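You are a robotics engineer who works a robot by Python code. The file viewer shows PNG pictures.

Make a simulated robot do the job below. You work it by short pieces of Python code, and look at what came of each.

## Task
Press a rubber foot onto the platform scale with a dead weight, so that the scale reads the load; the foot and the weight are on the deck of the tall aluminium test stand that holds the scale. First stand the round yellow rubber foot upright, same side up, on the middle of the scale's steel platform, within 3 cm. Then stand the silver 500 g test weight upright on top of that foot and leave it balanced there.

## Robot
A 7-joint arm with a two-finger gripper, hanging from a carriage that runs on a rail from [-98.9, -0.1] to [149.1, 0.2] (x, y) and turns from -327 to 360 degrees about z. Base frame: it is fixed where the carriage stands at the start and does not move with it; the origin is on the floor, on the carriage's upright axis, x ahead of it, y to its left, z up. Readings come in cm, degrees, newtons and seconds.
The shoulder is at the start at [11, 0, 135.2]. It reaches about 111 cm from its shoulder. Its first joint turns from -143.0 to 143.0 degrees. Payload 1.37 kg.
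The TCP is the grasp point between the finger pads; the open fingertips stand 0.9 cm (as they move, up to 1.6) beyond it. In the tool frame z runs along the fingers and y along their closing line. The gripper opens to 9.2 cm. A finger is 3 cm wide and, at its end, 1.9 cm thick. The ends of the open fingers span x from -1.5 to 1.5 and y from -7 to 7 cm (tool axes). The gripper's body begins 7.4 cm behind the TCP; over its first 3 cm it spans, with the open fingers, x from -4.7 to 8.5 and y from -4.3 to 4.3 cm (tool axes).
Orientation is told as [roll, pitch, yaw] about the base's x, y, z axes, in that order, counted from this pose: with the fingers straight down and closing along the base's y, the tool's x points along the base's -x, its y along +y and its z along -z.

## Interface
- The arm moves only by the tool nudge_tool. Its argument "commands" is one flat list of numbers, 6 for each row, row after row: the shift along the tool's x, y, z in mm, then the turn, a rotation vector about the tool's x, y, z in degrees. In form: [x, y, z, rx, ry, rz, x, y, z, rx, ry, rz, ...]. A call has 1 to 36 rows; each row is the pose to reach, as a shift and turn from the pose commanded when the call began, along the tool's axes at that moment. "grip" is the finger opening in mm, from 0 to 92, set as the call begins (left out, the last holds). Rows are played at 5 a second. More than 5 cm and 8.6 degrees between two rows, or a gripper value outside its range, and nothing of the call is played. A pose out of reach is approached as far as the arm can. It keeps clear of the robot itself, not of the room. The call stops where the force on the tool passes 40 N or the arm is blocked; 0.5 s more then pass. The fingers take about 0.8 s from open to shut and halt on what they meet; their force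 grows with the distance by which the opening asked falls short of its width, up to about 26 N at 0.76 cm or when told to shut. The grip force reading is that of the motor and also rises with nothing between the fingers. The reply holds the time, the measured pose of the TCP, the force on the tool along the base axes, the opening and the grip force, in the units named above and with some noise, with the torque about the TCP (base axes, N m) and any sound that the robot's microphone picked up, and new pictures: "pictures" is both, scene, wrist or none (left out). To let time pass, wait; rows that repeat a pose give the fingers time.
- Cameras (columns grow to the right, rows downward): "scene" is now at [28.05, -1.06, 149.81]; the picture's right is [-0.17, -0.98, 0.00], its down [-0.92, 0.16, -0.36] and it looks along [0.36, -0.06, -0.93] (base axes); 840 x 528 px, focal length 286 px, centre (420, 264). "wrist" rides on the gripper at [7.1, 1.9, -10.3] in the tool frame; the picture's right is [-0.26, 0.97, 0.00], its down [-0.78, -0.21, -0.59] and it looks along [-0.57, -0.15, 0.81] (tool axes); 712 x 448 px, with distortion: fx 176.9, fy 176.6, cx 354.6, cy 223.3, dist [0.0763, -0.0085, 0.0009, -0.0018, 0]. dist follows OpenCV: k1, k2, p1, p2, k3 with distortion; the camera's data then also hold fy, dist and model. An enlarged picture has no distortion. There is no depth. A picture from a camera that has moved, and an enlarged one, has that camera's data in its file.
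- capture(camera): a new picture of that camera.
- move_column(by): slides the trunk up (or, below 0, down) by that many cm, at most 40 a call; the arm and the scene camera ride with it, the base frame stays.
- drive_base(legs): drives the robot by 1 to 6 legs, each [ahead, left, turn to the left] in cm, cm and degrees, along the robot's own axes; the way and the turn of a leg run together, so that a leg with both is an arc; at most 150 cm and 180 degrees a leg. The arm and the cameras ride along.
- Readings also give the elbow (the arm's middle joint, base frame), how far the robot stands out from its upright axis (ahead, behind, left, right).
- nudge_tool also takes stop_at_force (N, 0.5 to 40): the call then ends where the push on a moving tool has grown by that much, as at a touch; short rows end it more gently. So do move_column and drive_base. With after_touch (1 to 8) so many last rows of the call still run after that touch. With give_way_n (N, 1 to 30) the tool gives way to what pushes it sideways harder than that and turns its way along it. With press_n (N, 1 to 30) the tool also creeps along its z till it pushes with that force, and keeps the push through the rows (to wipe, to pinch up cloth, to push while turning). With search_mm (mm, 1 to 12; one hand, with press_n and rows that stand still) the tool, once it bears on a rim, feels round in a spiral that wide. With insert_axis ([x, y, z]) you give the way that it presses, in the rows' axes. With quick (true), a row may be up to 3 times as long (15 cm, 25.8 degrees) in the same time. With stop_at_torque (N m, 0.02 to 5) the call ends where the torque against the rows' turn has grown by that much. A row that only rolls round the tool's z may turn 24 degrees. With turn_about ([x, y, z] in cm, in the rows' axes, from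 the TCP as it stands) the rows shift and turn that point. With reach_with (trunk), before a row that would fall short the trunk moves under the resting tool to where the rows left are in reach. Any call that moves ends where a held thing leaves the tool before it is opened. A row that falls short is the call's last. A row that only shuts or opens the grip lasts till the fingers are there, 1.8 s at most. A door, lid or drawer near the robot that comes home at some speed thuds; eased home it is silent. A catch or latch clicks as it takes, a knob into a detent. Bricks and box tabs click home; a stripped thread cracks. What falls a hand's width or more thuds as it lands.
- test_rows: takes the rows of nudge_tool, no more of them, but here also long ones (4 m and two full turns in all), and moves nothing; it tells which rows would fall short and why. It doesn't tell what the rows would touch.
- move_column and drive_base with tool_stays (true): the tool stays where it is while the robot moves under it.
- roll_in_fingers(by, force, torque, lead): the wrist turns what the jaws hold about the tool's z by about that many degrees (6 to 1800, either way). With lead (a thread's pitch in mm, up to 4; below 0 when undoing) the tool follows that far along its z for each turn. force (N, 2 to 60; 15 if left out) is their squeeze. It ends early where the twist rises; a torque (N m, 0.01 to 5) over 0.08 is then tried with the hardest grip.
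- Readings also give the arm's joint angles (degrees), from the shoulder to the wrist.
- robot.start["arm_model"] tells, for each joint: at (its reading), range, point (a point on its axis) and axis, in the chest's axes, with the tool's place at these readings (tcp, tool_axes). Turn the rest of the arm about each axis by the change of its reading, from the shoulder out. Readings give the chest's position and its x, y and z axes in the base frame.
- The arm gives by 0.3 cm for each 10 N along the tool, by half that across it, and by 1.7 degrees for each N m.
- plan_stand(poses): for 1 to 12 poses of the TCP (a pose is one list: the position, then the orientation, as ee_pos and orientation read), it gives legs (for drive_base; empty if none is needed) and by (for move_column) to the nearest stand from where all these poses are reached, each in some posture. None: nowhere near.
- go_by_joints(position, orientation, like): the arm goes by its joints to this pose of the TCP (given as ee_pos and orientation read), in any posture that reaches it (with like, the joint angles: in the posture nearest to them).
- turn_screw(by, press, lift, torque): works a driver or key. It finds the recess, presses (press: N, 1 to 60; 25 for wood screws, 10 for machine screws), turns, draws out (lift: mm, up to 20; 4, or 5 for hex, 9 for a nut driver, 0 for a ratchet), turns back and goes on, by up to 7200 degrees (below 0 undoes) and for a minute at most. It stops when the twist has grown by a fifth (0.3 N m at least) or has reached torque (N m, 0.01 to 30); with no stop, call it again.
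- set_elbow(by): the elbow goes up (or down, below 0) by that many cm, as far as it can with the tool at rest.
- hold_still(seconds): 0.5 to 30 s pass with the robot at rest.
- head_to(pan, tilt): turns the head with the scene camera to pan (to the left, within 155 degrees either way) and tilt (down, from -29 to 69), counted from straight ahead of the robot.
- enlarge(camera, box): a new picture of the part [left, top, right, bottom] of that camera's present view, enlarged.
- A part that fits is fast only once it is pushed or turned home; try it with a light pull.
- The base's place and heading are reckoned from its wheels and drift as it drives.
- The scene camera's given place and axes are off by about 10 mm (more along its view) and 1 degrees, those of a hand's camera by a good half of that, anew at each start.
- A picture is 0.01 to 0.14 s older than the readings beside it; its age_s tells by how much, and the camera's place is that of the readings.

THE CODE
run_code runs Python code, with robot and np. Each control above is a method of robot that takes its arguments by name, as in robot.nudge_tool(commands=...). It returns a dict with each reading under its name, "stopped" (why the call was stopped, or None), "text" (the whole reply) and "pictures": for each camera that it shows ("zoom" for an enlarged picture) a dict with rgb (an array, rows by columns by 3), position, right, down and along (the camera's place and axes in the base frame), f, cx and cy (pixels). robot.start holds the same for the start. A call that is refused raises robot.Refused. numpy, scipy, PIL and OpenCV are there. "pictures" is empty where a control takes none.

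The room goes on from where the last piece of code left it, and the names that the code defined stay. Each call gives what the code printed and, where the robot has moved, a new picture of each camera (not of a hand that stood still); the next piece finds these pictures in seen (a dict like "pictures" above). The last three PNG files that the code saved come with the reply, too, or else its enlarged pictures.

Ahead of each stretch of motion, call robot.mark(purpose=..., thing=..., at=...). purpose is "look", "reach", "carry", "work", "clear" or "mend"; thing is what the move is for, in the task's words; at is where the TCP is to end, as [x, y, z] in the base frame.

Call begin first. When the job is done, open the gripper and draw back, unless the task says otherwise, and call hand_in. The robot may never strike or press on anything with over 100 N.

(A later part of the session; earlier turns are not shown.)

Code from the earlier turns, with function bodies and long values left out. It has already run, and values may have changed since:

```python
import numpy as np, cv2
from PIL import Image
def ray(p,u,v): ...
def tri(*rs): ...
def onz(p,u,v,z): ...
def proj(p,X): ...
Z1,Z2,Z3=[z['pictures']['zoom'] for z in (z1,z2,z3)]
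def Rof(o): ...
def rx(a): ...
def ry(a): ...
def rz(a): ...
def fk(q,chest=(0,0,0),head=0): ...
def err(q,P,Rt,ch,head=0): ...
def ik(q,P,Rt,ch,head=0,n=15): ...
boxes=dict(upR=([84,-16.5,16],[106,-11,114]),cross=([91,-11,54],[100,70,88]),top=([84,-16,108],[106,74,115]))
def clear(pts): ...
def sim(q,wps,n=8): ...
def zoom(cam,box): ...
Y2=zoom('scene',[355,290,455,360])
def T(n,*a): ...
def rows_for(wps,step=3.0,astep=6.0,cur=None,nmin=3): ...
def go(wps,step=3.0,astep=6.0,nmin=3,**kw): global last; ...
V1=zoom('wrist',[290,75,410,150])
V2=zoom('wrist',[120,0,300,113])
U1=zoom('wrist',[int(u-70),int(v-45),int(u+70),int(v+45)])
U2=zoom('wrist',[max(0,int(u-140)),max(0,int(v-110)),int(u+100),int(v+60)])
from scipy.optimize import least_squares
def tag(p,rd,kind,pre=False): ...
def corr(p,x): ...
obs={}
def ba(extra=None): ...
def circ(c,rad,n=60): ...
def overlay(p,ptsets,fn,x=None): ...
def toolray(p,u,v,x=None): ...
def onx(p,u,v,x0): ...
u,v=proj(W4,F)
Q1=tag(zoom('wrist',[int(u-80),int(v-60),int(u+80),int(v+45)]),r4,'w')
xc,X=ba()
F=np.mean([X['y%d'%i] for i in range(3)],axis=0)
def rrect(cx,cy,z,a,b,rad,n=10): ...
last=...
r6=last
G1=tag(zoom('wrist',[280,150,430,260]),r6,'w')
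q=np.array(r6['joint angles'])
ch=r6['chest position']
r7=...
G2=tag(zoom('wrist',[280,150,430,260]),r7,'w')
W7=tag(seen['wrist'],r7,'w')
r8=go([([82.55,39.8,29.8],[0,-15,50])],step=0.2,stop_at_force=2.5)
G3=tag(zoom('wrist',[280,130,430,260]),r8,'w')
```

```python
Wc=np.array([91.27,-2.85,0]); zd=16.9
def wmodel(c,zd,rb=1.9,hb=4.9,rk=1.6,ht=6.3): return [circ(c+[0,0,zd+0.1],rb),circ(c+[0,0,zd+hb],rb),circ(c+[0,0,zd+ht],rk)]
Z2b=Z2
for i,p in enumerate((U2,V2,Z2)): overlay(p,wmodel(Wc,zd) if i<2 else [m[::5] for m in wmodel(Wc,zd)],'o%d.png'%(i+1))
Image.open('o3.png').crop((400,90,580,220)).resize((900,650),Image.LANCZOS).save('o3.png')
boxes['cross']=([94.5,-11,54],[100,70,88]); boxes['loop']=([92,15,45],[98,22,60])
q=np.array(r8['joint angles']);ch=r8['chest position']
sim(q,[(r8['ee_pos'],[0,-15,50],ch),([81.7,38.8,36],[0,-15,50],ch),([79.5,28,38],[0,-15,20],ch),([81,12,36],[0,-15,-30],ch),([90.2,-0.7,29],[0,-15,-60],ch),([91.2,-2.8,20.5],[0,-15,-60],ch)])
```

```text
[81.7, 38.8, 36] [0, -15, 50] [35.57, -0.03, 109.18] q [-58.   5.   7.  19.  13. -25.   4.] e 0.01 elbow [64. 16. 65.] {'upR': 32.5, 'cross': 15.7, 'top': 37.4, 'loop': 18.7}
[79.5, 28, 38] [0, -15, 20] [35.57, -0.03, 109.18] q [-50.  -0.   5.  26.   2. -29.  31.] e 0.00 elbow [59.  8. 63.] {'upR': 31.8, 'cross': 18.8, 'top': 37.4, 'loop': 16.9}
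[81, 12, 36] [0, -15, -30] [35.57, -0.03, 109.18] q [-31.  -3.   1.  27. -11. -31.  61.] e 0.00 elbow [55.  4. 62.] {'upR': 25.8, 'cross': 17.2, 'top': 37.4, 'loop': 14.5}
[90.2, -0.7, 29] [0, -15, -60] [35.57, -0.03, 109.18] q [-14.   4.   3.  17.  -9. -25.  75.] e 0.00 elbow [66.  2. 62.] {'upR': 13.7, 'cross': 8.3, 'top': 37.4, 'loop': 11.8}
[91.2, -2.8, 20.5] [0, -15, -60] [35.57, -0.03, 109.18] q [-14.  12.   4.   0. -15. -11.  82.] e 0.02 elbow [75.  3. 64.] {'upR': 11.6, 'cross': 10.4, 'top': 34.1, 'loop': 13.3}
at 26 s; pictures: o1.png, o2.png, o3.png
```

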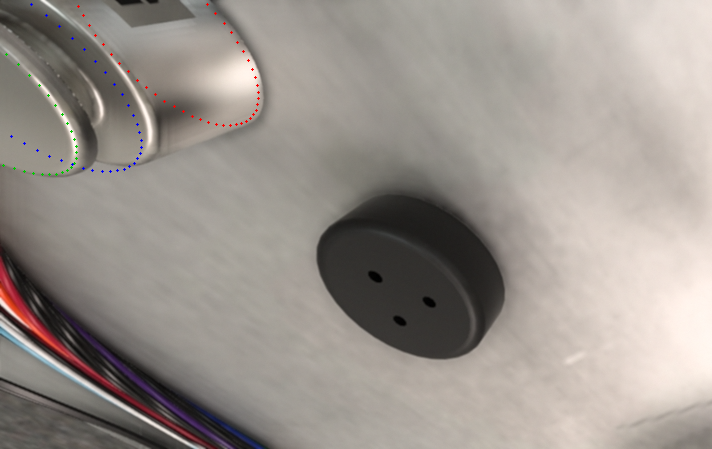

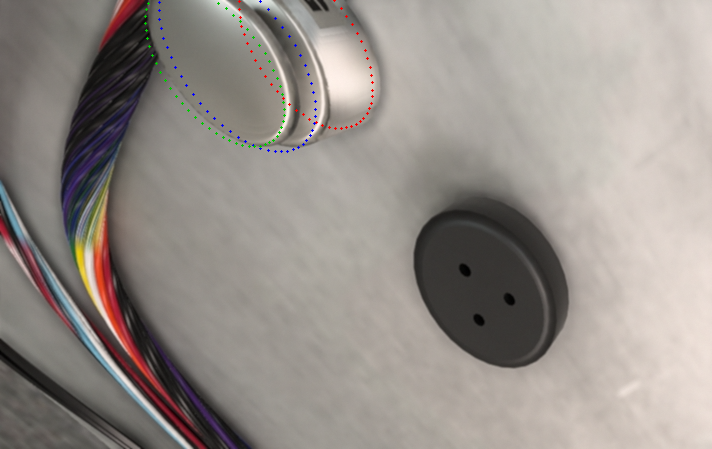

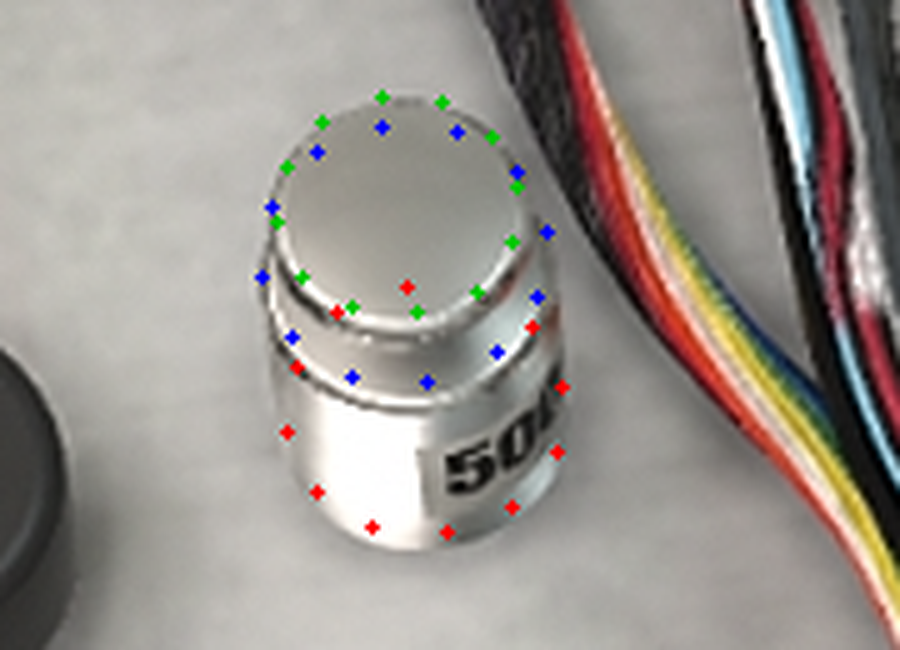

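```python
for z in (17.5,19.5): print([onz(corr(Y2,xc),*uv,z)[:2] for uv in [(476,5),(503,70),(527,125),(575,185),(610,250)]])
for o in ([0,-15,-60],[0,-20,-60],[0,-20,-50],[0,-10,-60]):
  for z in (20.5,19.5,18.5):
    wps=[([81.7,38.8,36],[0,-15,50]),([79.5,28,38],[0,-15,20]),([81,12,36],[0,-15,-30]),([90.2,-0.7,29],o),([91.15,-2.8,z],o)]
    print(o,z,robot.test_rows(commands=rows_for(wps))['text'][:200])
```

```text
[array([101.22,  -3.48]), array([96.75, -4.46]), array([93.03, -5.35]), array([88.82, -7.62]), array([84.54, -9.01])]
[array([100.65,  -3.44]), array([96.25, -4.41]), array([92.59, -5.28]), array([88.44, -7.52]), array([84.22, -8.89])]
[0, -15, -60] 20.5 every row is in reach
[0, -15, -60] 19.5 would fall short: row 26 (row 26: the arm is stretched; short by 1.0 cm and 0.0 degrees; no clear posture reaches the last pose from here; with reach_with the robot looks for a place from which the ro
[0, -15, -60] 18.5 would fall short: row 26, 27 (row 26: the arm is stretched; short by 1.1 cm and 0.0 degrees; no clear posture reaches the last pose from here; with reach_with the robot looks for a place from which th
[0, -20, -60] 20.5 every row is in reach
[0, -20, -60] 19.5 would fall short: row 26 (row 26: the arm is stretched; short by 1.1 cm and 0.0 degrees; no clear posture reaches the last pose from here; with reach_with the robot looks for a place from which the ro
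[0, -20, -60] 18.5 would fall short: row 26, 27 (row 26: the arm is stretched; short by 1.2 cm and 0.0 degrees; no clear posture reaches the last pose from here; with reach_with the robot looks for a place from which th
[0, -20, -50] 20.5 every row is in reach
[0, -20, -50] 19.5 every row is in reach
[0, -20, -50] 18.5 would fall short: row 26, 27 (row 26: the arm is stretched; short by 0.4 cm and 0.0 degrees; no clear posture reaches the last pose from here; with reach_with the robot looks for a place from which th
[0, -10, -60] 20.5 would fall short: row 26 (row 26: the arm is stretched; short by 0.3 cm and 0.0 degrees; no clear posture reaches the last pose from here; with reach_with the robot looks for a place from which the ro
[0, -10, -60] 19.5 would fall short: row 25, 26 (row 25: the arm is stretched; short by 0.3 cm and 0.0 degrees; no clear posture reaches the last pose from here; with reach_with the robot looks for a place from which th
[0, -10, -60] 18.5 would fall short: row 26, 27 (row 26: the arm is stretched; short by 1.3 cm and 0.0 degrees; no clear posture reaches the last pose from here; with reach_with the robot looks for a place from which th
at 26 s; pictures: scene, wrist
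```

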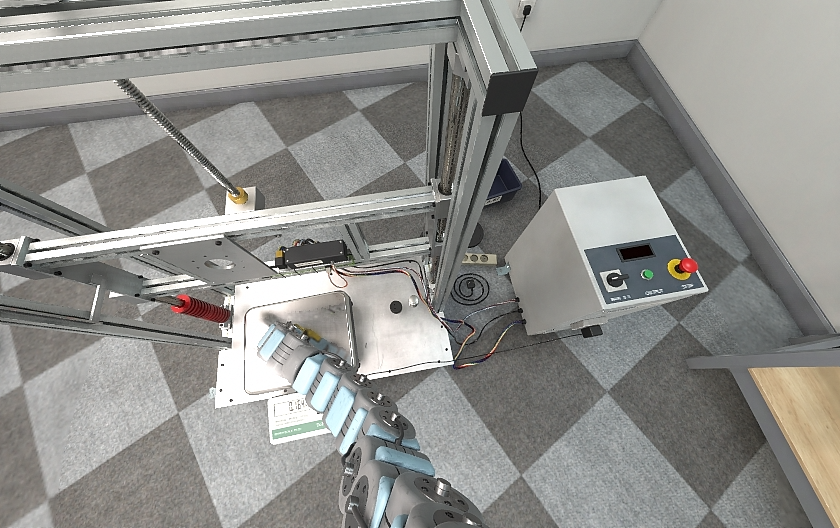

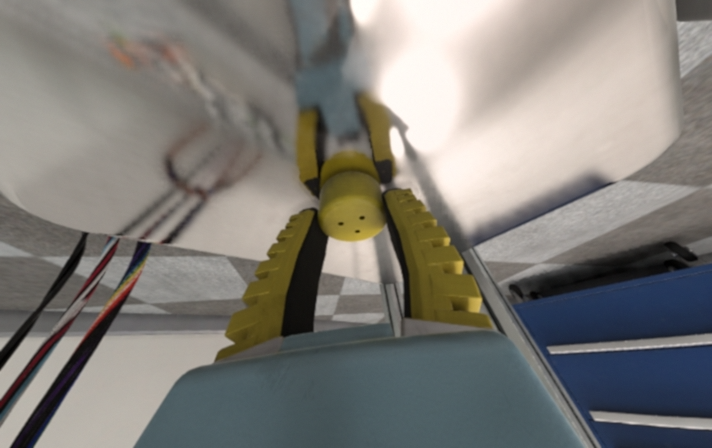

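```python
OW=[0,-15,-66]
ch2=np.array(ch)+[6,0,0]
sim(q,[(r8['ee_pos'],[0,-15,50],ch),([81.7,38.8,36],[0,-15,50],ch),([79.5,28,37],[0,-15,20],ch),([80.5,12,34.5],[0,-15,-30],ch),([84.4,-1.2,27.5],OW,ch),([90.4,-1.2,27.5],OW,ch2),([91.2,-2.8,20.5],OW,ch2),([84,5,33],[0,-15,-45],ch2),([82.6,40,38],[0,-15,20],ch2)])
robot.mark(purpose='clear',thing='yellow rubber foot',at=[81.7,38.8,36])
last=robot.nudge_tool(commands=[0]*6,grip=68); print(last['width'],last['ee_pos'],last['stopped']); r9=last
G4=tag(zoom('wrist',[280,130,430,260]),r9,'w')
D=zoom('scene',[260,380,350,445])
```

```text
[81.7, 38.8, 36] [0, -15, 50] [35.57, -0.03, 109.18] q [-58.   5.   7.  19.  13. -25.   4.] e 0.01 elbow [64. 16. 65.] {'upR': 32.5, 'cross': 15.7, 'top': 37.4, 'loop': 18.7}
[79.5, 28, 37] [0, -15, 20] [35.57, -0.03, 109.18] q [-50.  -0.   5.  25.   2. -29.  31.] e 0.00 elbow [59.  8. 63.] {'upR': 31.9, 'cross': 18.9, 'top': 37.4, 'loop': 16.9}
[80.5, 12, 34.5] [0, -15, -30] [35.57, -0.03, 109.18] q [-32.  -3.   1.  26. -11. -30.  62.] e 0.00 elbow [55.  4. 62.] {'upR': 25.9, 'cross': 18.1, 'top': 37.4, 'loop': 15.0}
[84.4, -1.2, 27.5] [0, -15, -66] [35.57, -0.03, 109.18] q [-13.   1.   2.  19. -12. -25.  81.] e 0.00 elbow [61.  2. 60.] {'upR': 13.5, 'cross': 13.7, 'top': 37.4, 'loop': 14.9}
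[90.4, -1.2, 27.5] [0, -15, -66] [ 41.57  -0.03 109.18] q [-13.   1.   2.  19. -12. -25.  81.] e 0.00 elbow [67.  2. 60.] {'upR': 13.4, 'cross': 8.7, 'top': 31.4, 'loop': 11.8}
[91.2, -2.8, 20.5] [0, -15, -66] [ 41.57  -0.03 109.18] q [-12.   5.   2.  11. -13. -18.  84.] e 0.00 elbow [71.  2. 59.] {'upR': 11.8, 'cross': 10.6, 'top': 31.4, 'loop': 13.2}
[84, 5, 33] [0, -15, -45] [ 41.57  -0.03 109.18] q [-23.  -4.   1.  27. -12. -29.  68.] e 0.00 elbow [58.  2. 61.] {'upR': 19.0, 'cross': 14.4, 'top': 31.4, 'loop': 13.0}
[82.6, 40, 38] [0, -15, 20] [ 41.57  -0.03 109.18] q [-59.   4.  -0.  21. -10. -29.  38.] e 0.00 elbow [64. 19. 64.] {'upR': 32.6, 'cross': 15.7, 'top': 31.4, 'loop': 21.2}
6.91 [82.55, 39.95, 31.26] None
at 27 s; pictures: scene, wrist, 076_zoom.png, 077_zoom.png
```

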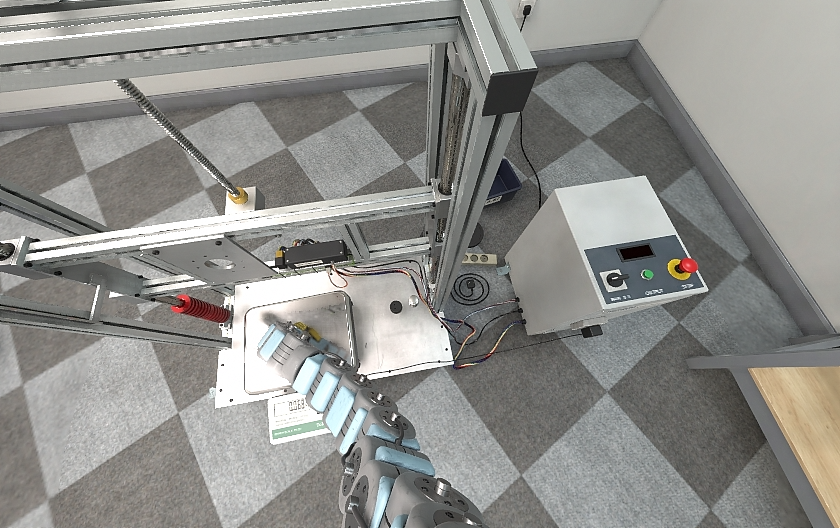

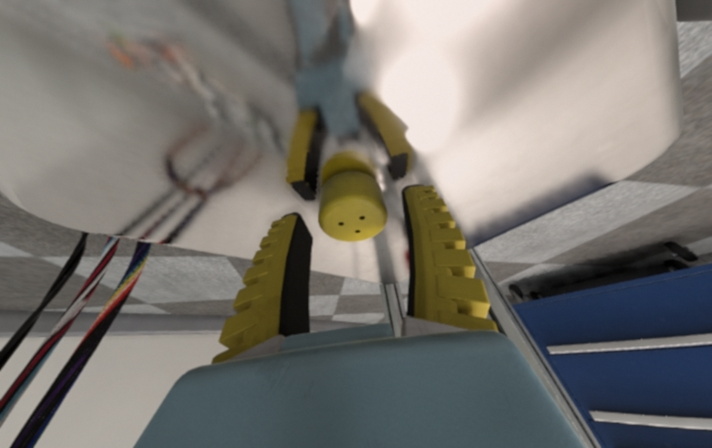

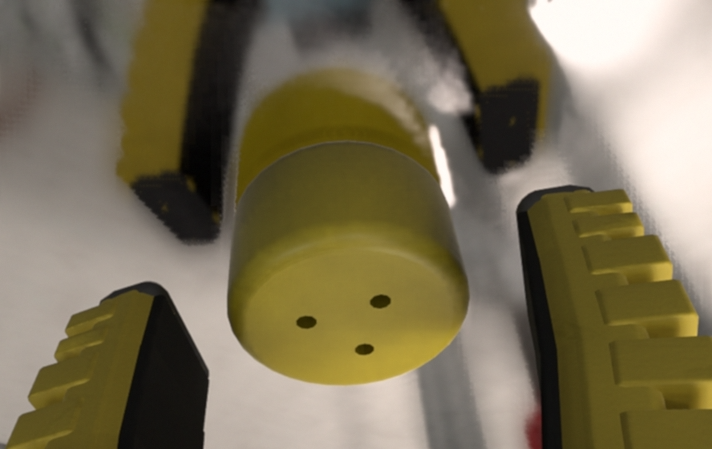

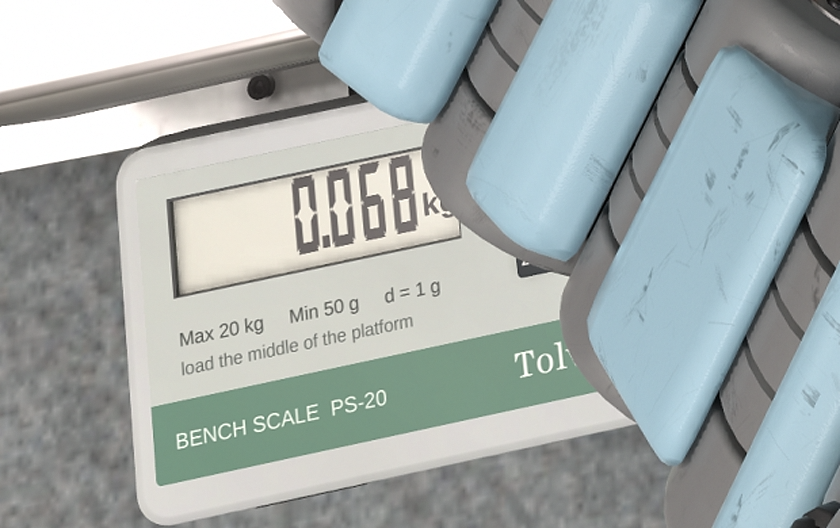

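```python
robot.mark(purpose='reach',thing='silver 500 g test weight',at=[84.4,-1.2,27.8])
r10=go([([82.0,39.2,35.2],[0,-15,50]),([79.5,28,37.5],[0,-15,20]),([80.5,12,34.5],[0,-15,-30]),([84.4,-1.2,27.8],OW)],step=3.0,astep=6.5)
W10=tag(robot.capture(camera='wrist')['pictures']['wrist'],r10,'w')
u,v=proj(W10,[91.2,-2.8,20]);print(u,v)
H1=tag(zoom('wrist',[int(u-90),int(v-65),int(u+90),int(v+55)]),r10,'w')
P3=tag(zoom('scene',[220,275,400,415]),r10,'s')
P4=tag(zoom('scene',[330,220,490,380]),r10,'s')
```

```text
Traceback (most recent call last):
  File "code24", line 3, in <module>
    r10=go([([82.0,39.2,35.2],[0,-15,50]),([79.5,28,37.5],[0,-15,20]),([80.5,12,34.5],[0,-15,-30]),([84.4,-1.2,27.8],OW)],step=3.0,astep=6.5)
  File "code10", line 25, in go
    rows=rows_for(wps,step,astep,nmin=nmin)
  File "code10", line 21, in rows_for
    assert np.linalg.norm(d[:,:3],axis=1).max()<49.5 and np.linalg.norm(d[:,3:],axis=1).max()<8.5,(np.linalg.norm(d[:,:3],axis=1).max(),np.linalg.norm(d[:,3:],axis=1).max())
           ^^^^^^^^^^^^^^^^^^^^^^^^^^^^^^^^^^^^^^^^^^^^^^^^^^^^^^^^^^^^^^^^^^^^^^^^^^^^^^^^^^^^^^
AssertionError: (np.float64(30.64760060220049), np.float64(8.540010314706498))
at 27 s; pictures: none, as the robot has not moved
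```

```python
robot.mark(purpose='reach',thing='silver 500 g test weight',at=[84.4,-1.2,27.8])
r10=go([([82.0,39.2,35.2],[0,-15,50]),([79.5,28,37.5],[0,-15,20]),([80.5,12,34.5],[0,-15,-30]),([84.4,-1.2,27.8],OW)],step=2.8,astep=5.8)
W10=tag(robot.capture(camera='wrist')['pictures']['wrist'],r10,'w')
u,v=proj(W10,[91.2,-2.8,20]);print(u,v)
H1=tag(zoom('wrist',[int(u-90),int(v-65),int(u+90),int(v+55)]),r10,'w')
P3=tag(zoom('scene',[220,275,400,415]),r10,'s')
P4=tag(zoom('scene',[330,220,490,380]),r10,'s')
```

```text
clock: 31.8
ee_pos: [84.44, -1.19, 27.63]
orientation: [-0.2, -14.6, -66.0]
ft_force: [-0.5, 0.5, -0.1]
ft_torque: [0.0, -0.02, -0.03]
width: 6.91
gripper_force: 1.8
joint angles: [-11.3, 1.0, 1.1, 19.1, -12.5, -25.5, 79.7]
elbow: [60.97, 1.63, 60.57]
joints allow a turn about the tool's z of: [110.0, -330.0]
trunk travel left (down, up): [-0.9, 57.2]
robot x, y, heading: [35.59, 0.2, -0.3]
stands out: [54.5, 14.0, 11.2, 10.3]
chest position: [35.55, -0.04, 109.21]
chest axes: [[1.0, -0.0031, -0.0001], [0.0031, 1.0, -0.0001], [0.0001, 0.0001, 1.0]]
head pan, tilt: [-9.9, 68.8]
407.8385276335314 181.97775895735046
at 32 s; pictures: scene, wrist, 082_zoom.png, 083_zoom.png, 084_zoom.png
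```

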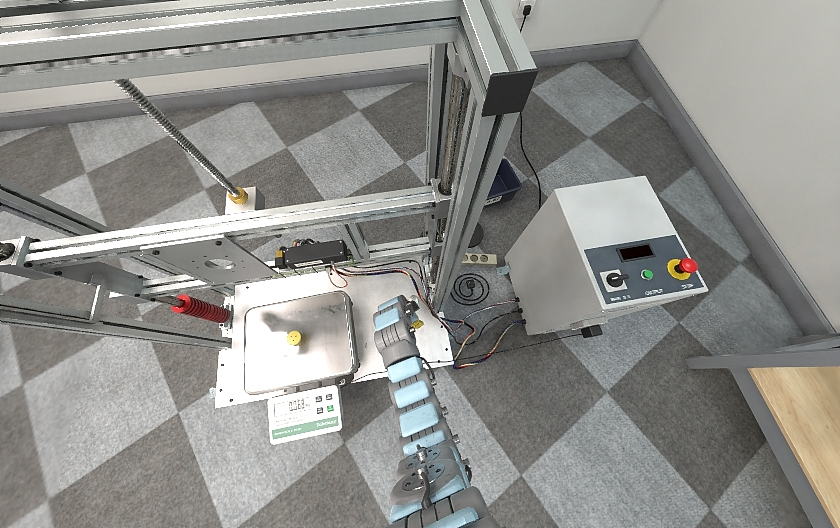

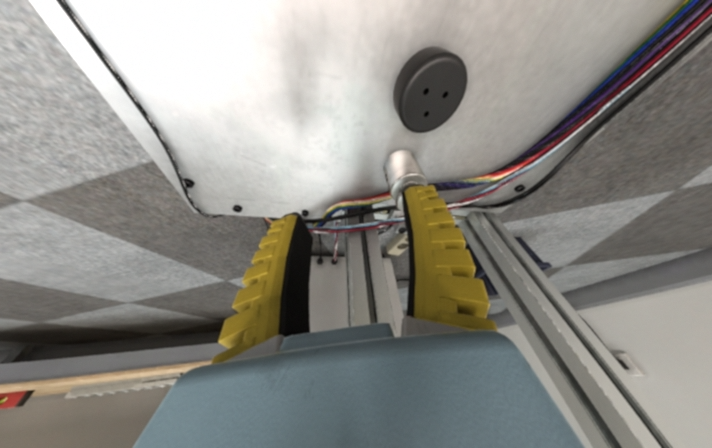

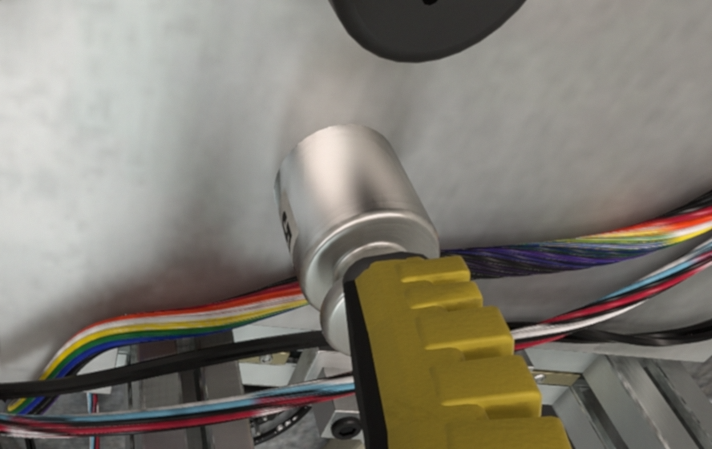

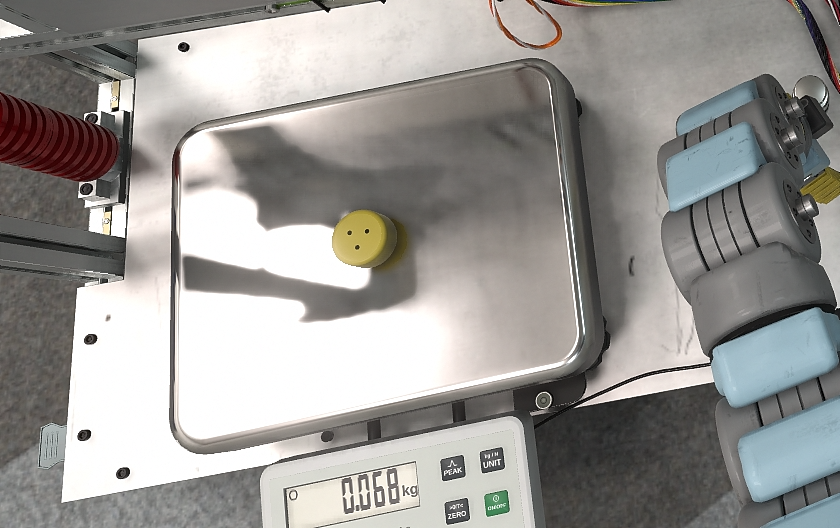

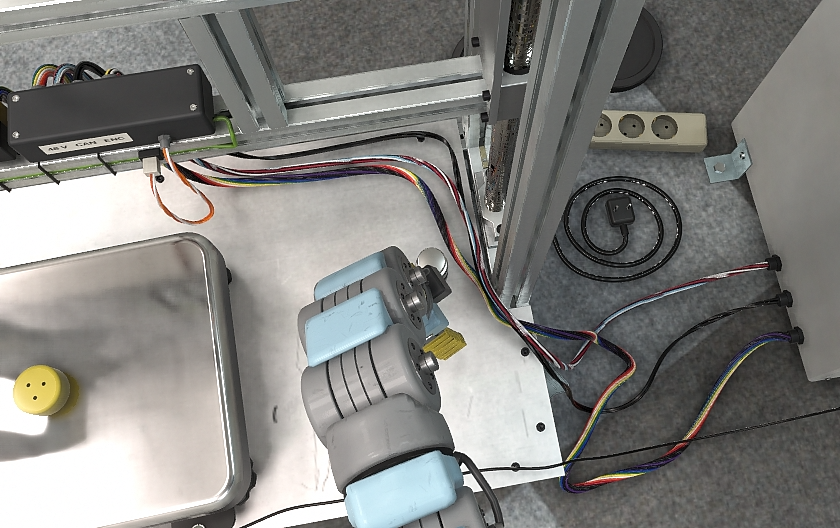

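```python
def holes(p,preds,win=14):
    g=cv2.cvtColor(np.ascontiguousarray(p['rgb']),cv2.COLOR_RGB2GRAY).astype(float); g=cv2.GaussianBlur(g,(0,0),1.5); out=[]
    for u,v in preds:
        for it in range(3):
            u0,v0=int(round(u))-win,int(round(v))-win; w=g[v0:v0+2*win+1,u0:u0+2*win+1]
            th=(w.min()+np.median(w))/2; yy,xx=np.nonzero(w<th); u,v=u0+xx.mean(),v0+yy.mean()
        out.append((u,v))
    return out
H2=tag(zoom('wrist',[360,40,510,140]),r10,'w')
pr=[proj(corr(H2,xc),X['b%d'%i]) for i in range(3)]; hs=holes(H2,pr,22); print(pr,hs)
robot.mark(purpose='reach',thing='silver 500 g test weight',at=[90.4,-1.2,27.6])
last=robot.drive_base(legs=[[6,0,0]],stop_at_force=8); print(last['text']); r11=last
H3=tag(zoom('wrist',[265,130,445,250]),r11,'w')
u,v=proj(H3,X['b1']); W11=tag(robot.capture(camera='wrist')['pictures']['wrist'],r11,'w'); u,v=proj(W11,X['b1'])
H4=tag(zoom('wrist',[int(u-75),int(v-70),int(u+75),int(v+30)]),r11,'w')
pr4=[proj(corr(H4,xc),X['b%d'%i]) for i in range(3)]; hs4=holes(H4,pr4,22); print(pr4,hs4)
```

```text
[array([402.922, 250.174]), array([321.681, 329.515]), array([315.882, 232.9  ])] [(np.float64(405.25581395348837), np.float64(237.97286821705427)), (np.float64(323.31742243436753), np.float64(319.67780429594274)), (np.float64(318.35055350553506), np.float64(220.35977859778598))]
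clock: 33.5
ee_pos: [90.58, -1.26, 27.55]
orientation: [-0.2, -14.6, -65.9]
ft_force: [-0.4, 0.0, 0.0]
ft_torque: [0.03, -0.03, -0.02]
width: 6.91
gripper_force: 1.6
joint angles: [-11.3, 1.0, 1.1, 19.1, -12.5, -25.5, 79.7]
elbow: [66.73, 2.09, 60.4]
trunk travel left (down, up): [-1.0, 57.1]
robot x, y, heading: [41.5, 0.39, -0.4]
stands out: [54.5, 14.0, 11.2, 10.3]
chest position: [41.8, 0.03, 109.39]
chest axes: [[1.0, -0.0031, 0.0002], [0.0031, 1.0, 0.0], [-0.0002, 0.0, 1.0]]
head pan, tilt: [-9.9, 68.8]
[array([417.071, 214.443]), array([349.934, 306.49 ]), array([312.548, 193.298])] [(np.float64(405.3568281938326), np.float64(199.3994126284875)), (np.float64(338.8754385964912), np.float64(293.79298245614035)), (np.float64(300.85928143712573), np.float64(178.9565868263473))]
at 34 s; pictures: scene, wrist, 086_zoom.png, 088_zoom.png, 090_zoom.png
```

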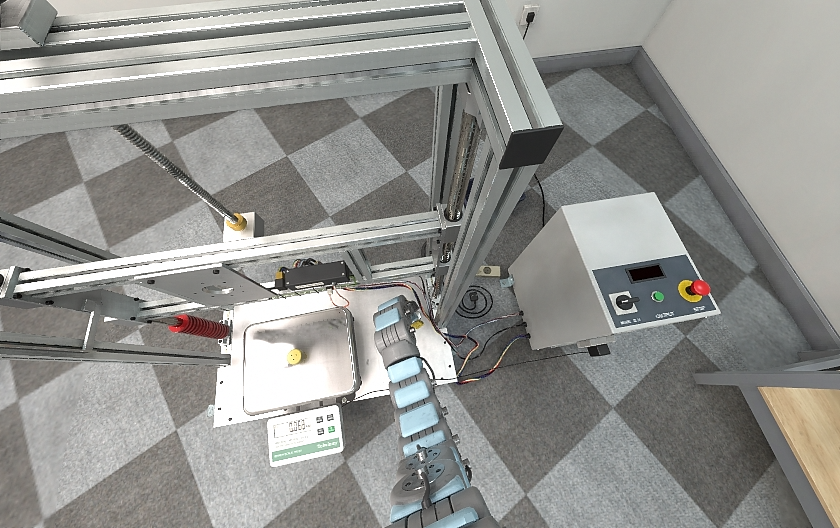

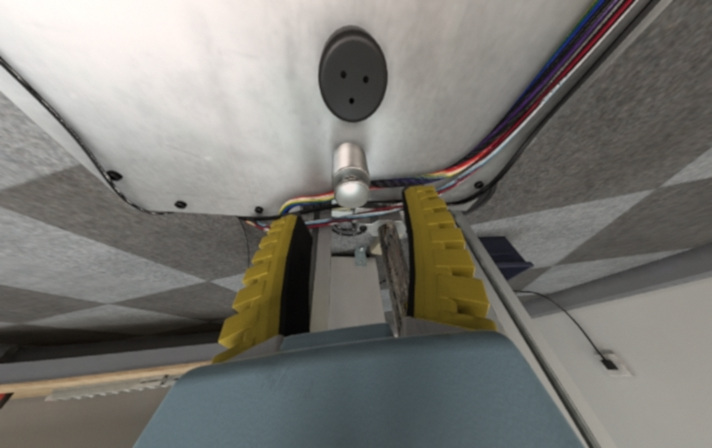

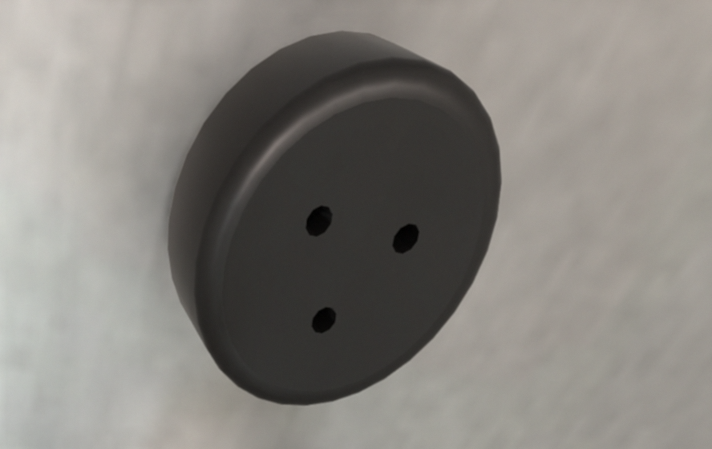

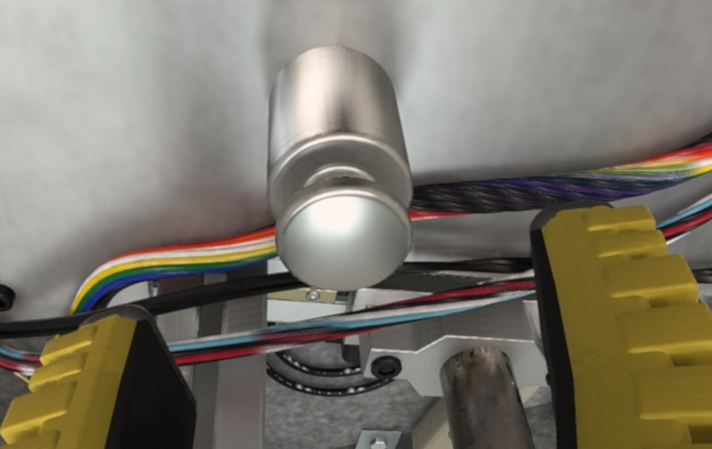

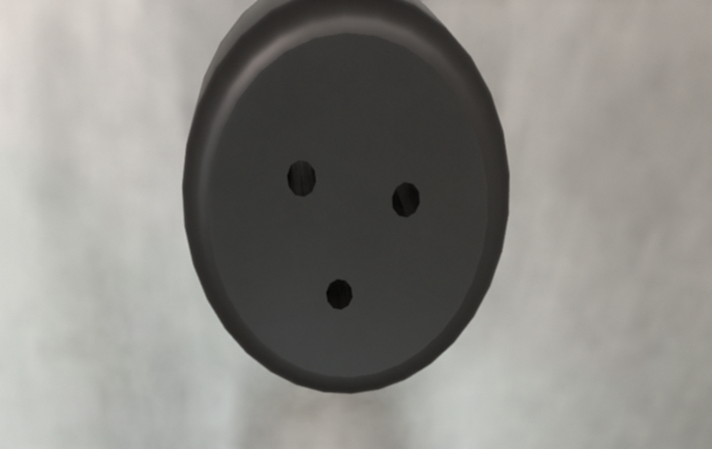

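```python
print(H1['position'],H3['position'],H3['position']-H1['position'],seen['wrist']['position'])
print('cam in tool',[p['_R'].T@(p['position']-p['_P']) for p in (Z3,V1,U1,Q1,G1,G2,G3,H1,H3)])
for i in range(3): obs['b%d'%i].append((H2,hs[i]))
obs['sr'].append((W10,(305,213))); obs['sbr'].append((W10,(519.5,188.5)))
xc,X=ba()
B=np.mean([X['b%d'%i] for i in range(3)],axis=0); F=np.mean([X['y%d'%i] for i in range(3)],axis=0)
B4=np.mean([onz(corr(H4,xc),*h,B[2]) for h in hs4],axis=0); print('black',B,'after drive',B4,'F',F)
zd=B[2]-3.0
def fitcyl(sets,x0):
    # sets: (picture, kind, pixel list)
    def res(v):
        out=[]
        for p,kind,pts,sh in sets:
            z,rad={'b':(zd+0.15,v[2]),'s':(zd+v[3],v[2]),'k':(zd+v[5],v[4])}[kind]
            for uv in pts:
                o,d=ray(corr(p,xc),*uv); P=o+d*(z-o[2])/d[2]-sh; out.append(np.hypot(P[0]-v[0],P[1]-v[1])-rad)
        return np.array(out)
    s=least_squares(res,x0); print(s.x,np.abs(s.fun).max()); return s.x
sh=B4-B
wv=fitcyl([(H3,'b',[(272,90),(295,56),(330,45),(365,54),(394,88)],sh),(H3,'s',[(268,180),(290,145),(335,130),(380,140),(412,188)],sh),(H3,'k',[(276,235),(295,275),(345,291),(392,274),(411,232),(340,184)],sh),
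 (H1,'b',[(276,180),(300,140),(345,124),(382,137)],0*sh),(H1,'s',[(297,272),(330,226),(385,207),(438,243)],0*sh),(U2,'b',[(262,95),(240,35),(250,120)],0*sh),(U2,'s',[(158,135),(120,50),(130,165)],0*sh)],[91.2,-2.8,1.95,4.5,1.6,6.1])
overlay(H3,wmodel(np.array([wv[0],wv[1],0])+sh,zd,wv[2],wv[3],wv[4],wv[5]),'o1.png')
```

```text
[82.36  8.32 35.89] [88.4   8.25 35.78] [ 6.04 -0.07 -0.11] [88.4   8.25 35.78]
cam in tool [array([  7.215,   1.967, -10.373]), array([  7.094,   2.057, -10.303]), array([  6.923,   1.82 , -10.444]), array([  7.015,   1.943, -10.141]), array([  7.221,   1.944, -10.279]), array([  7.099,   1.977, -10.212]), array([  7.172,   1.825, -10.304]), array([  7.144,   1.932, -10.403]), array([  7.188,   1.857, -10.383])]
cost 15.543837733227754 
x [ 0.062 -0.091 -0.026 -0.459  0.532 -0.315 -0.144 -0.037 -0.036 -0.189 -0.232 -0.073 -0.329  0.048  0.022] 
sd [0.053 0.248 0.211 0.094 0.156 0.15  0.512 0.496 0.524 0.208 0.217 0.234 0.119 0.124 0.09 ]
y0 [78.16  16.394 19.751] [0.07  0.112 0.356]
b0 [91.062  5.086 19.778] [0.087 0.055 0.339]
y1 [78.802 14.937 19.779] [0.072 0.109 0.36 ]
b1 [90.263  3.722 19.781] [0.083 0.054 0.338]
y2 [77.228 15.088 19.802] [0.065 0.11  0.361]
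b2 [89.472  5.091 19.777] [0.081 0.05  0.339]
sf [66.615 10.579 17.017] [0.062 0.075 0.357]
sb [109.68   30.02   16.961] [0.399 0.297 0.488]
sbl [109.838  65.156  17.109] [0.454 0.545 0.522]
lev [66.169 27.308 21.264] [0.1   0.181 0.382]
sr [ 79.572 -12.154  17.261] [0.08  0.088 0.344]
sbr [109.154  -4.221  17.205] [0.264 0.151 0.377]
green [58.401 30.81  25.958] [0.137 0.22  0.376]
wt [91.276 -2.76  22.784] [0.426 0.169 1.202]
black [90.266  4.633 19.779] after drive [90.1   4.62 19.78] F [78.063 15.473 19.777]
[91.154 -2.777  1.975  4.341  1.735  6.233] 0.1056076604519256
at 34 s; pictures: o1.png
```

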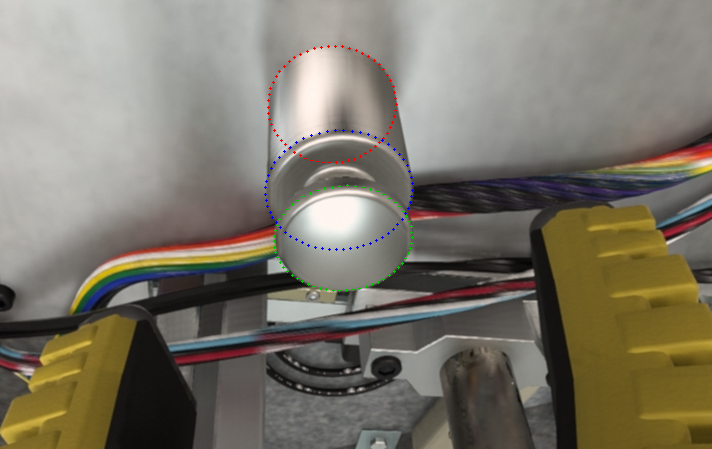

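```python
robot.mark(purpose='reach',thing='silver 500 g test weight',at=[90.97,-2.65,20.6])
r12=go([([90.97,-2.65,20.6],OW)],step=0.8,grip=62,stop_at_force=4)
H5=tag(zoom('wrist',[265,150,445,290]),r12,'w')
overlay(H5,wmodel(np.array([wv[0],wv[1],0])+sh,zd,wv[2],wv[3],wv[4],wv[5])+[[r12['ee_pos']]],'o1.png')
P5=tag(zoom('scene',[330,240,490,400]),r12,'s'); Image.fromarray(P5['rgb']).save('o2.png')
```

```text
clock: 37.3
ee_pos: [90.97, -2.69, 20.69]
orientation: [-0.1, -15.0, -66.0]
ft_force: [0.5, -0.3, 0.8]
ft_torque: [0.0, -0.01, -0.04]
width: 6.26
gripper_force: 1.8
joint angles: [-10.4, 4.5, 1.4, 11.1, -14.3, -18.3, 83.7]
elbow: [70.78, 1.8, 59.56]
joints allow a turn about the tool's z of: [90.0, -260.0]
trunk travel left (down, up): [-1.0, 57.1]
robot x, y, heading: [41.46, 0.39, -0.4]
stands out: [54.6, 14.0, 10.0, 10.3]
chest position: [41.75, 0.03, 109.39]
chest axes: [[1.0, -0.0031, 0.0001], [0.0031, 1.0, -0.0001], [-0.0001, 0.0001, 1.0]]
head pan, tilt: [-9.9, 68.8]
at 37 s; pictures: scene, wrist, o1.png, o2.png
```

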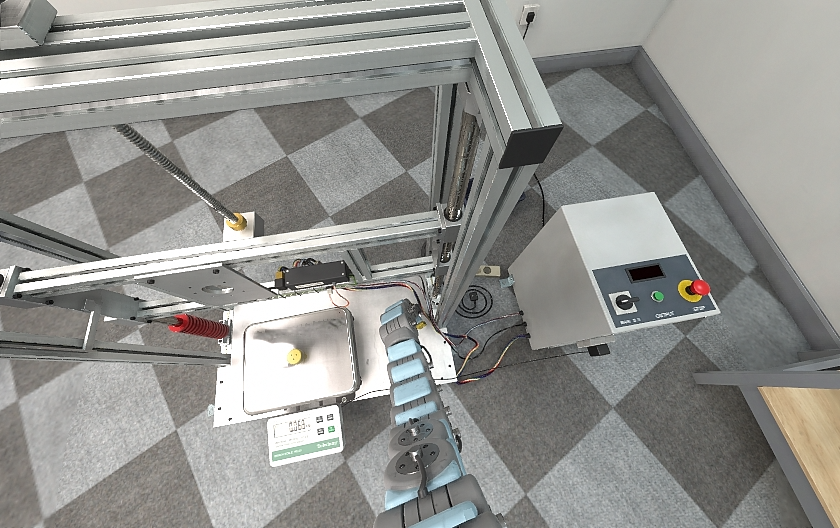

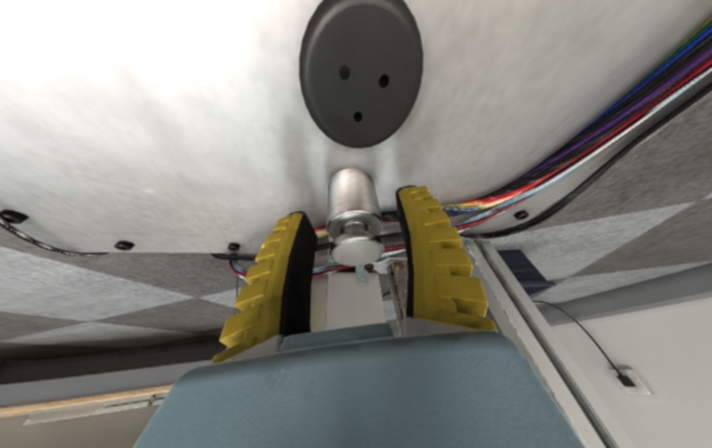

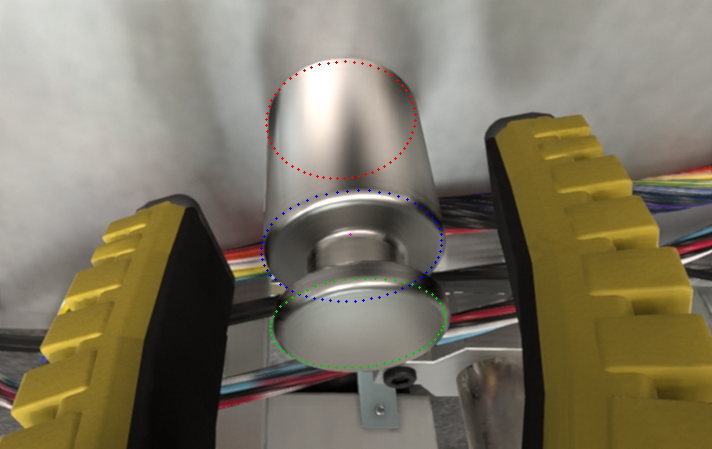

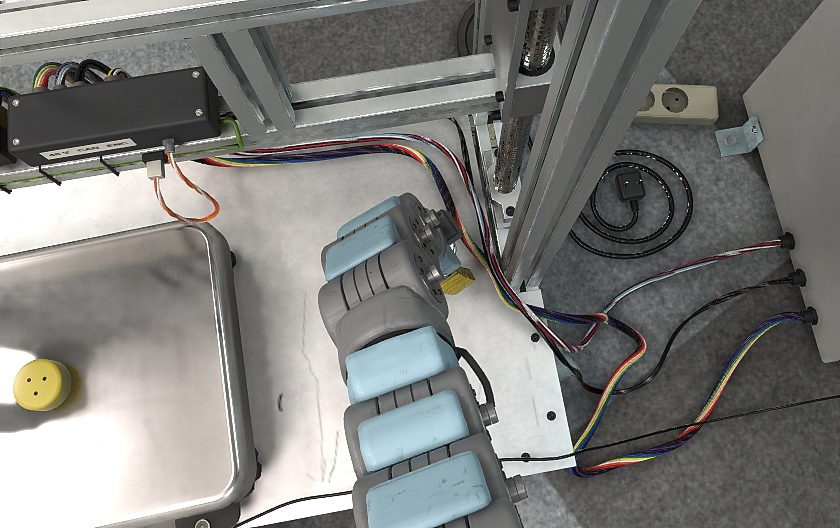

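```python
last=robot.nudge_tool(commands=[0]*6,grip=24); print(last['text']); r13=last
H6=tag(zoom('wrist',[265,150,445,290]),r13,'w')
overlay(H6,wmodel(np.array([wv[0],wv[1],0])+sh,zd,wv[2],wv[3],wv[4],wv[5])+[[r13['ee_pos']]],'o1.png')
q=np.array(r13['joint angles']);ch=r13['chest position']
sim(q,[(r13['ee_pos'],OW,ch),([90.6,-2.3,25.5],OW,ch),([87,0.5,31],[0,-15,-58],ch),([82.5,8,36],[0,-15,-40],ch),([81,20,38.5],[0,-15,-15],ch),([82.3,37,38.8],[0,-15,10],ch),([82.4,40,37],[0,-15,10],ch)])
```

```text
clock: 38.4
ee_pos: [90.97, -2.64, 20.78]
orientation: [-0.1, -14.9, -66.1]
ft_force: [-0.7, 0.4, 3.9]
mean force: [-0.52, 0.15, 2.79]
ft_torque: [0.01, 0.0, 0.01]
width: 3.08
gripper_force: 21.5
joint angles: [-10.4, 4.4, 1.4, 11.2, -14.1, -18.4, 83.5]
elbow: [70.34, 1.8, 59.47]
joints allow a turn about the tool's z of: [90.0, -260.0]
trunk travel left (down, up): [-1.0, 57.1]
robot x, y, heading: [41.46, 0.39, -0.4]
stands out: [53.4, 14.0, 10.0, 10.3]
chest position: [41.68, -0.02, 109.22]
chest axes: [[1.0, -0.0032, 0.0], [0.0032, 1.0, 0.0], [0.0, 0.0, 1.0]]
head pan, tilt: [-9.9, 68.8]
[90.6, -2.3, 25.5] [0, -15, -66] [41.68, -0.02, 109.22] q [-10.   2.   1.  17. -13. -24.  80.] e 0.01 elbow [68.  1. 60.] {'upR': 12.3, 'cross': 9.6, 'top': 31.3, 'loop': 12.8}
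[87, 0.5, 31] [0, -15, -58] [41.68, -0.02, 109.22] q [-15.  -2.   1.  24. -12. -28.  74.] e 0.01 elbow [62.  1. 61.] {'upR': 14.9, 'cross': 10.7, 'top': 31.3, 'loop': 12.6}
[82.5, 8, 36] [0, -15, -40] [41.68, -0.02, 109.22] q [-29.  -5.  -0.  29. -15. -31.  67.] e 0.00 elbow [57.  3. 62.] {'upR': 22.0, 'cross': 15.4, 'top': 31.3, 'loop': 13.3}
[81, 20, 38.5] [0, -15, -15] [41.68, -0.02, 109.22] q [-47.  -4.  -1.  29. -14. -32.  59.] e 0.00 elbow [58.  6. 63.] {'upR': 30.7, 'cross': 17.3, 'top': 31.3, 'loop': 14.8}
[82.3, 37, 38.8] [0, -15, 10] [41.68, -0.02, 109.22] q [-58.   3.  -0.  23. -11. -30.  47.] e 0.00 elbow [63. 17. 64.] {'upR': 32.5, 'cross': 16.1, 'top': 31.3, 'loop': 19.7}
[82.4, 40, 37] [0, -15, 10] [41.68, -0.02, 109.22] q [-59.   5.  -1.  20. -13. -28.  50.] e 0.01 elbow [64. 20. 64.] {'upR': 32.7, 'cross': 16.2, 'top': 31.3, 'loop': 22.0}
at 38 s; pictures: scene, wrist, o1.png
```

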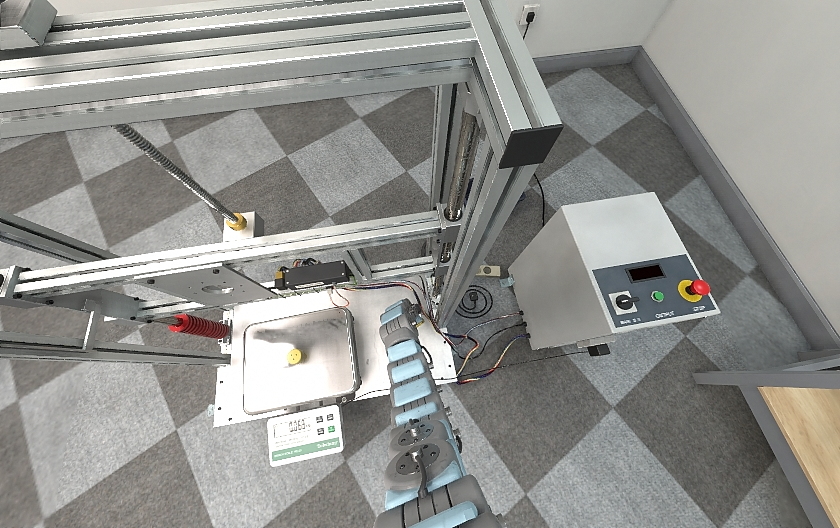

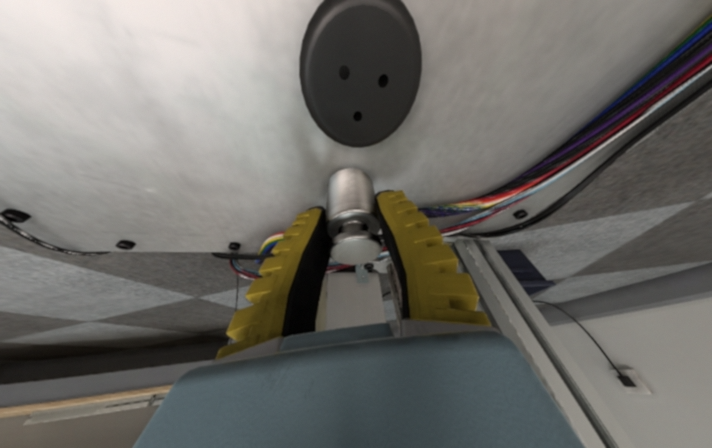

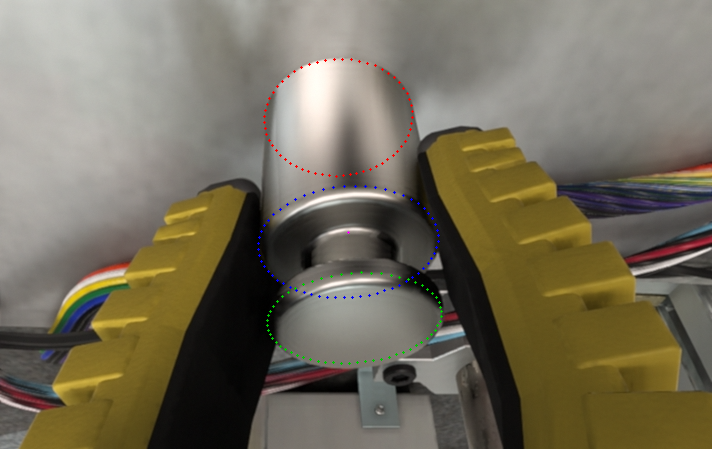

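```python
robot.mark(purpose='carry',thing='silver 500 g test weight',at=[82.4,40.1,35.4])
r14=go([([90.9,-2.55,23.8],OW)],step=0.8)
H7=tag(zoom('wrist',[265,150,445,290]),r14,'w')
P6=tag(zoom('scene',[264,336,324,376]),r14,'s')
```

```text
clock: 40.1
ee_pos: [90.76, -2.52, 23.65]
orientation: [-0.1, -15.2, -66.1]
ft_force: [0.0, 0.8, 0.1]
ft_torque: [-0.01, -0.03, 0.03]
width: 3.93
gripper_force: 2.8
joint angles: [-10.3, 2.6, 1.3, 15.0, -13.4, -21.6, 81.2]
elbow: [68.65, 1.51, 59.54]
joints allow a turn about the tool's z of: [100.0, -280.0]
trunk travel left (down, up): [-1.0, 57.1]
robot x, y, heading: [41.46, 0.39, -0.4]
stands out: [53.5, 14.0, 10.0, 10.3]
chest position: [41.69, -0.02, 109.21]
chest axes: [[1.0, -0.0031, 0.0001], [0.0031, 1.0, 0.0], [-0.0001, 0.0, 1.0]]
head pan, tilt: [-9.9, 68.8]
at 40 s; pictures: scene, wrist, 102_zoom.png, 103_zoom.png
```

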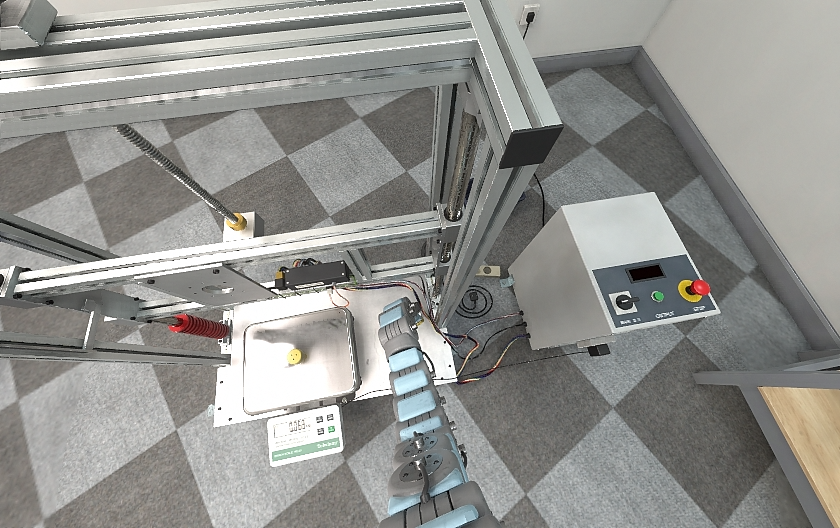

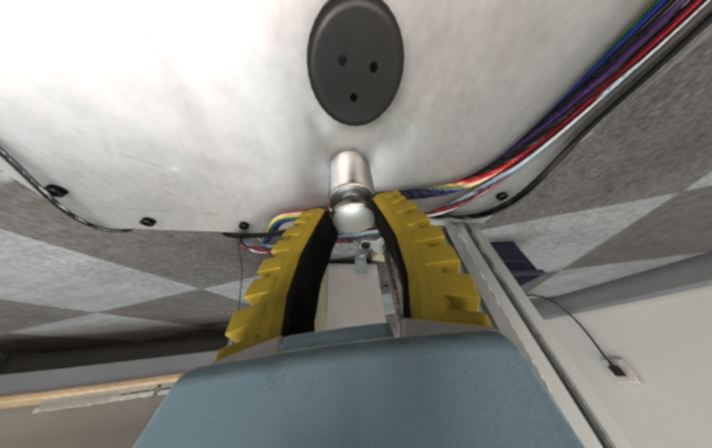

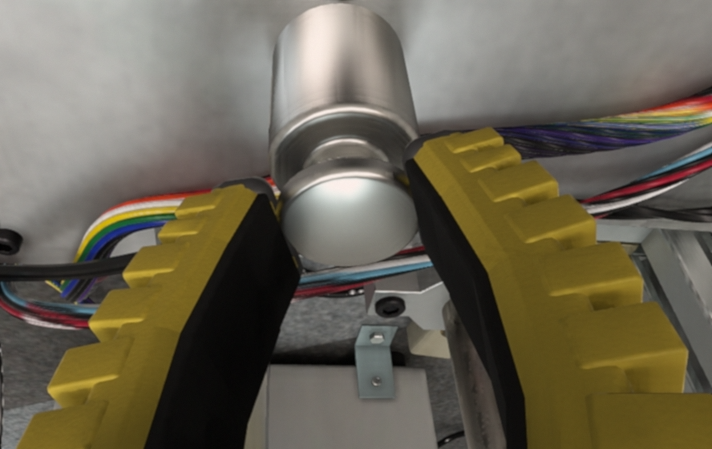

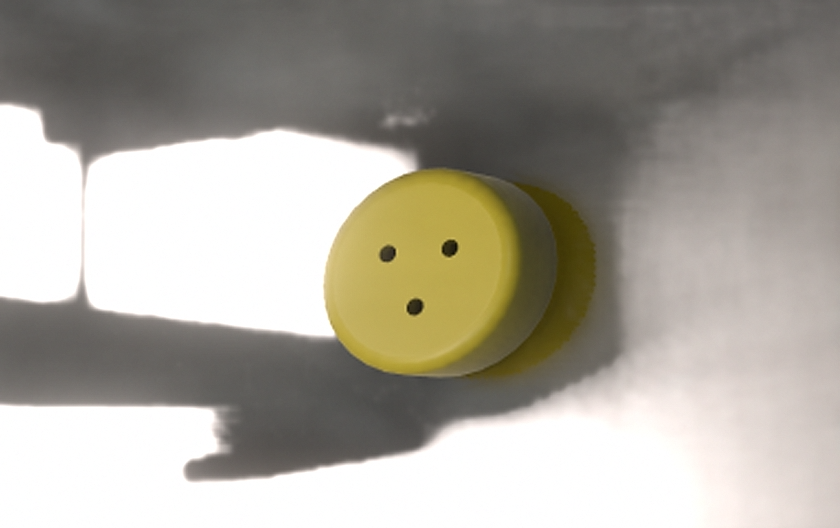

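```python
Wm=wmodel(np.array([wv[0],wv[1],0])+sh,zd,wv[2],wv[3],wv[4],wv[5])
overlay(H7,Wm+[[r14['ee_pos']]],'o1.png')
print({k:v for k,v in r14.items() if k not in('pictures','text')})
c=robot.capture(camera='wrist'); print(c['text'])
H8=tag(zoom('wrist',[300,140,410,250]),r14,'w'); Image.fromarray(H8['rgb']).save('o2.png')
```

```text
{'stopped': None, 'clock': 40.1, 'ee_pos': [90.76, -2.52, 23.65], 'orientation': [-0.1, -15.2, -66.1], 'ft_force': [0.0, 0.8, 0.1], 'ft_torque': [-0.01, -0.03, 0.03], 'width': 3.93, 'gripper_force': 2.8, 'joint angles': [-10.3, 2.6, 1.3, 15.0, -13.4, -21.6, 81.2], 'elbow': [68.65, 1.51, 59.54], "joints allow a turn about the tool's z of": [100.0, -280.0], 'trunk travel left (down, up)': [-1.0, 57.1], 'robot x, y, heading': [41.46, 0.39, -0.4], 'stands out': [53.5, 14.0, 10.0, 10.3], 'chest position': [41.69, -0.02, 109.21], 'chest axes': [[1.0, -0.0031, 0.0001], [0.0031, 1.0, 0.0], [-0.0001, 0.0, 1.0]], 'head pan, tilt': [-9.9, 68.8]}
taken
at 40 s; pictures: o1.png, o2.png
```

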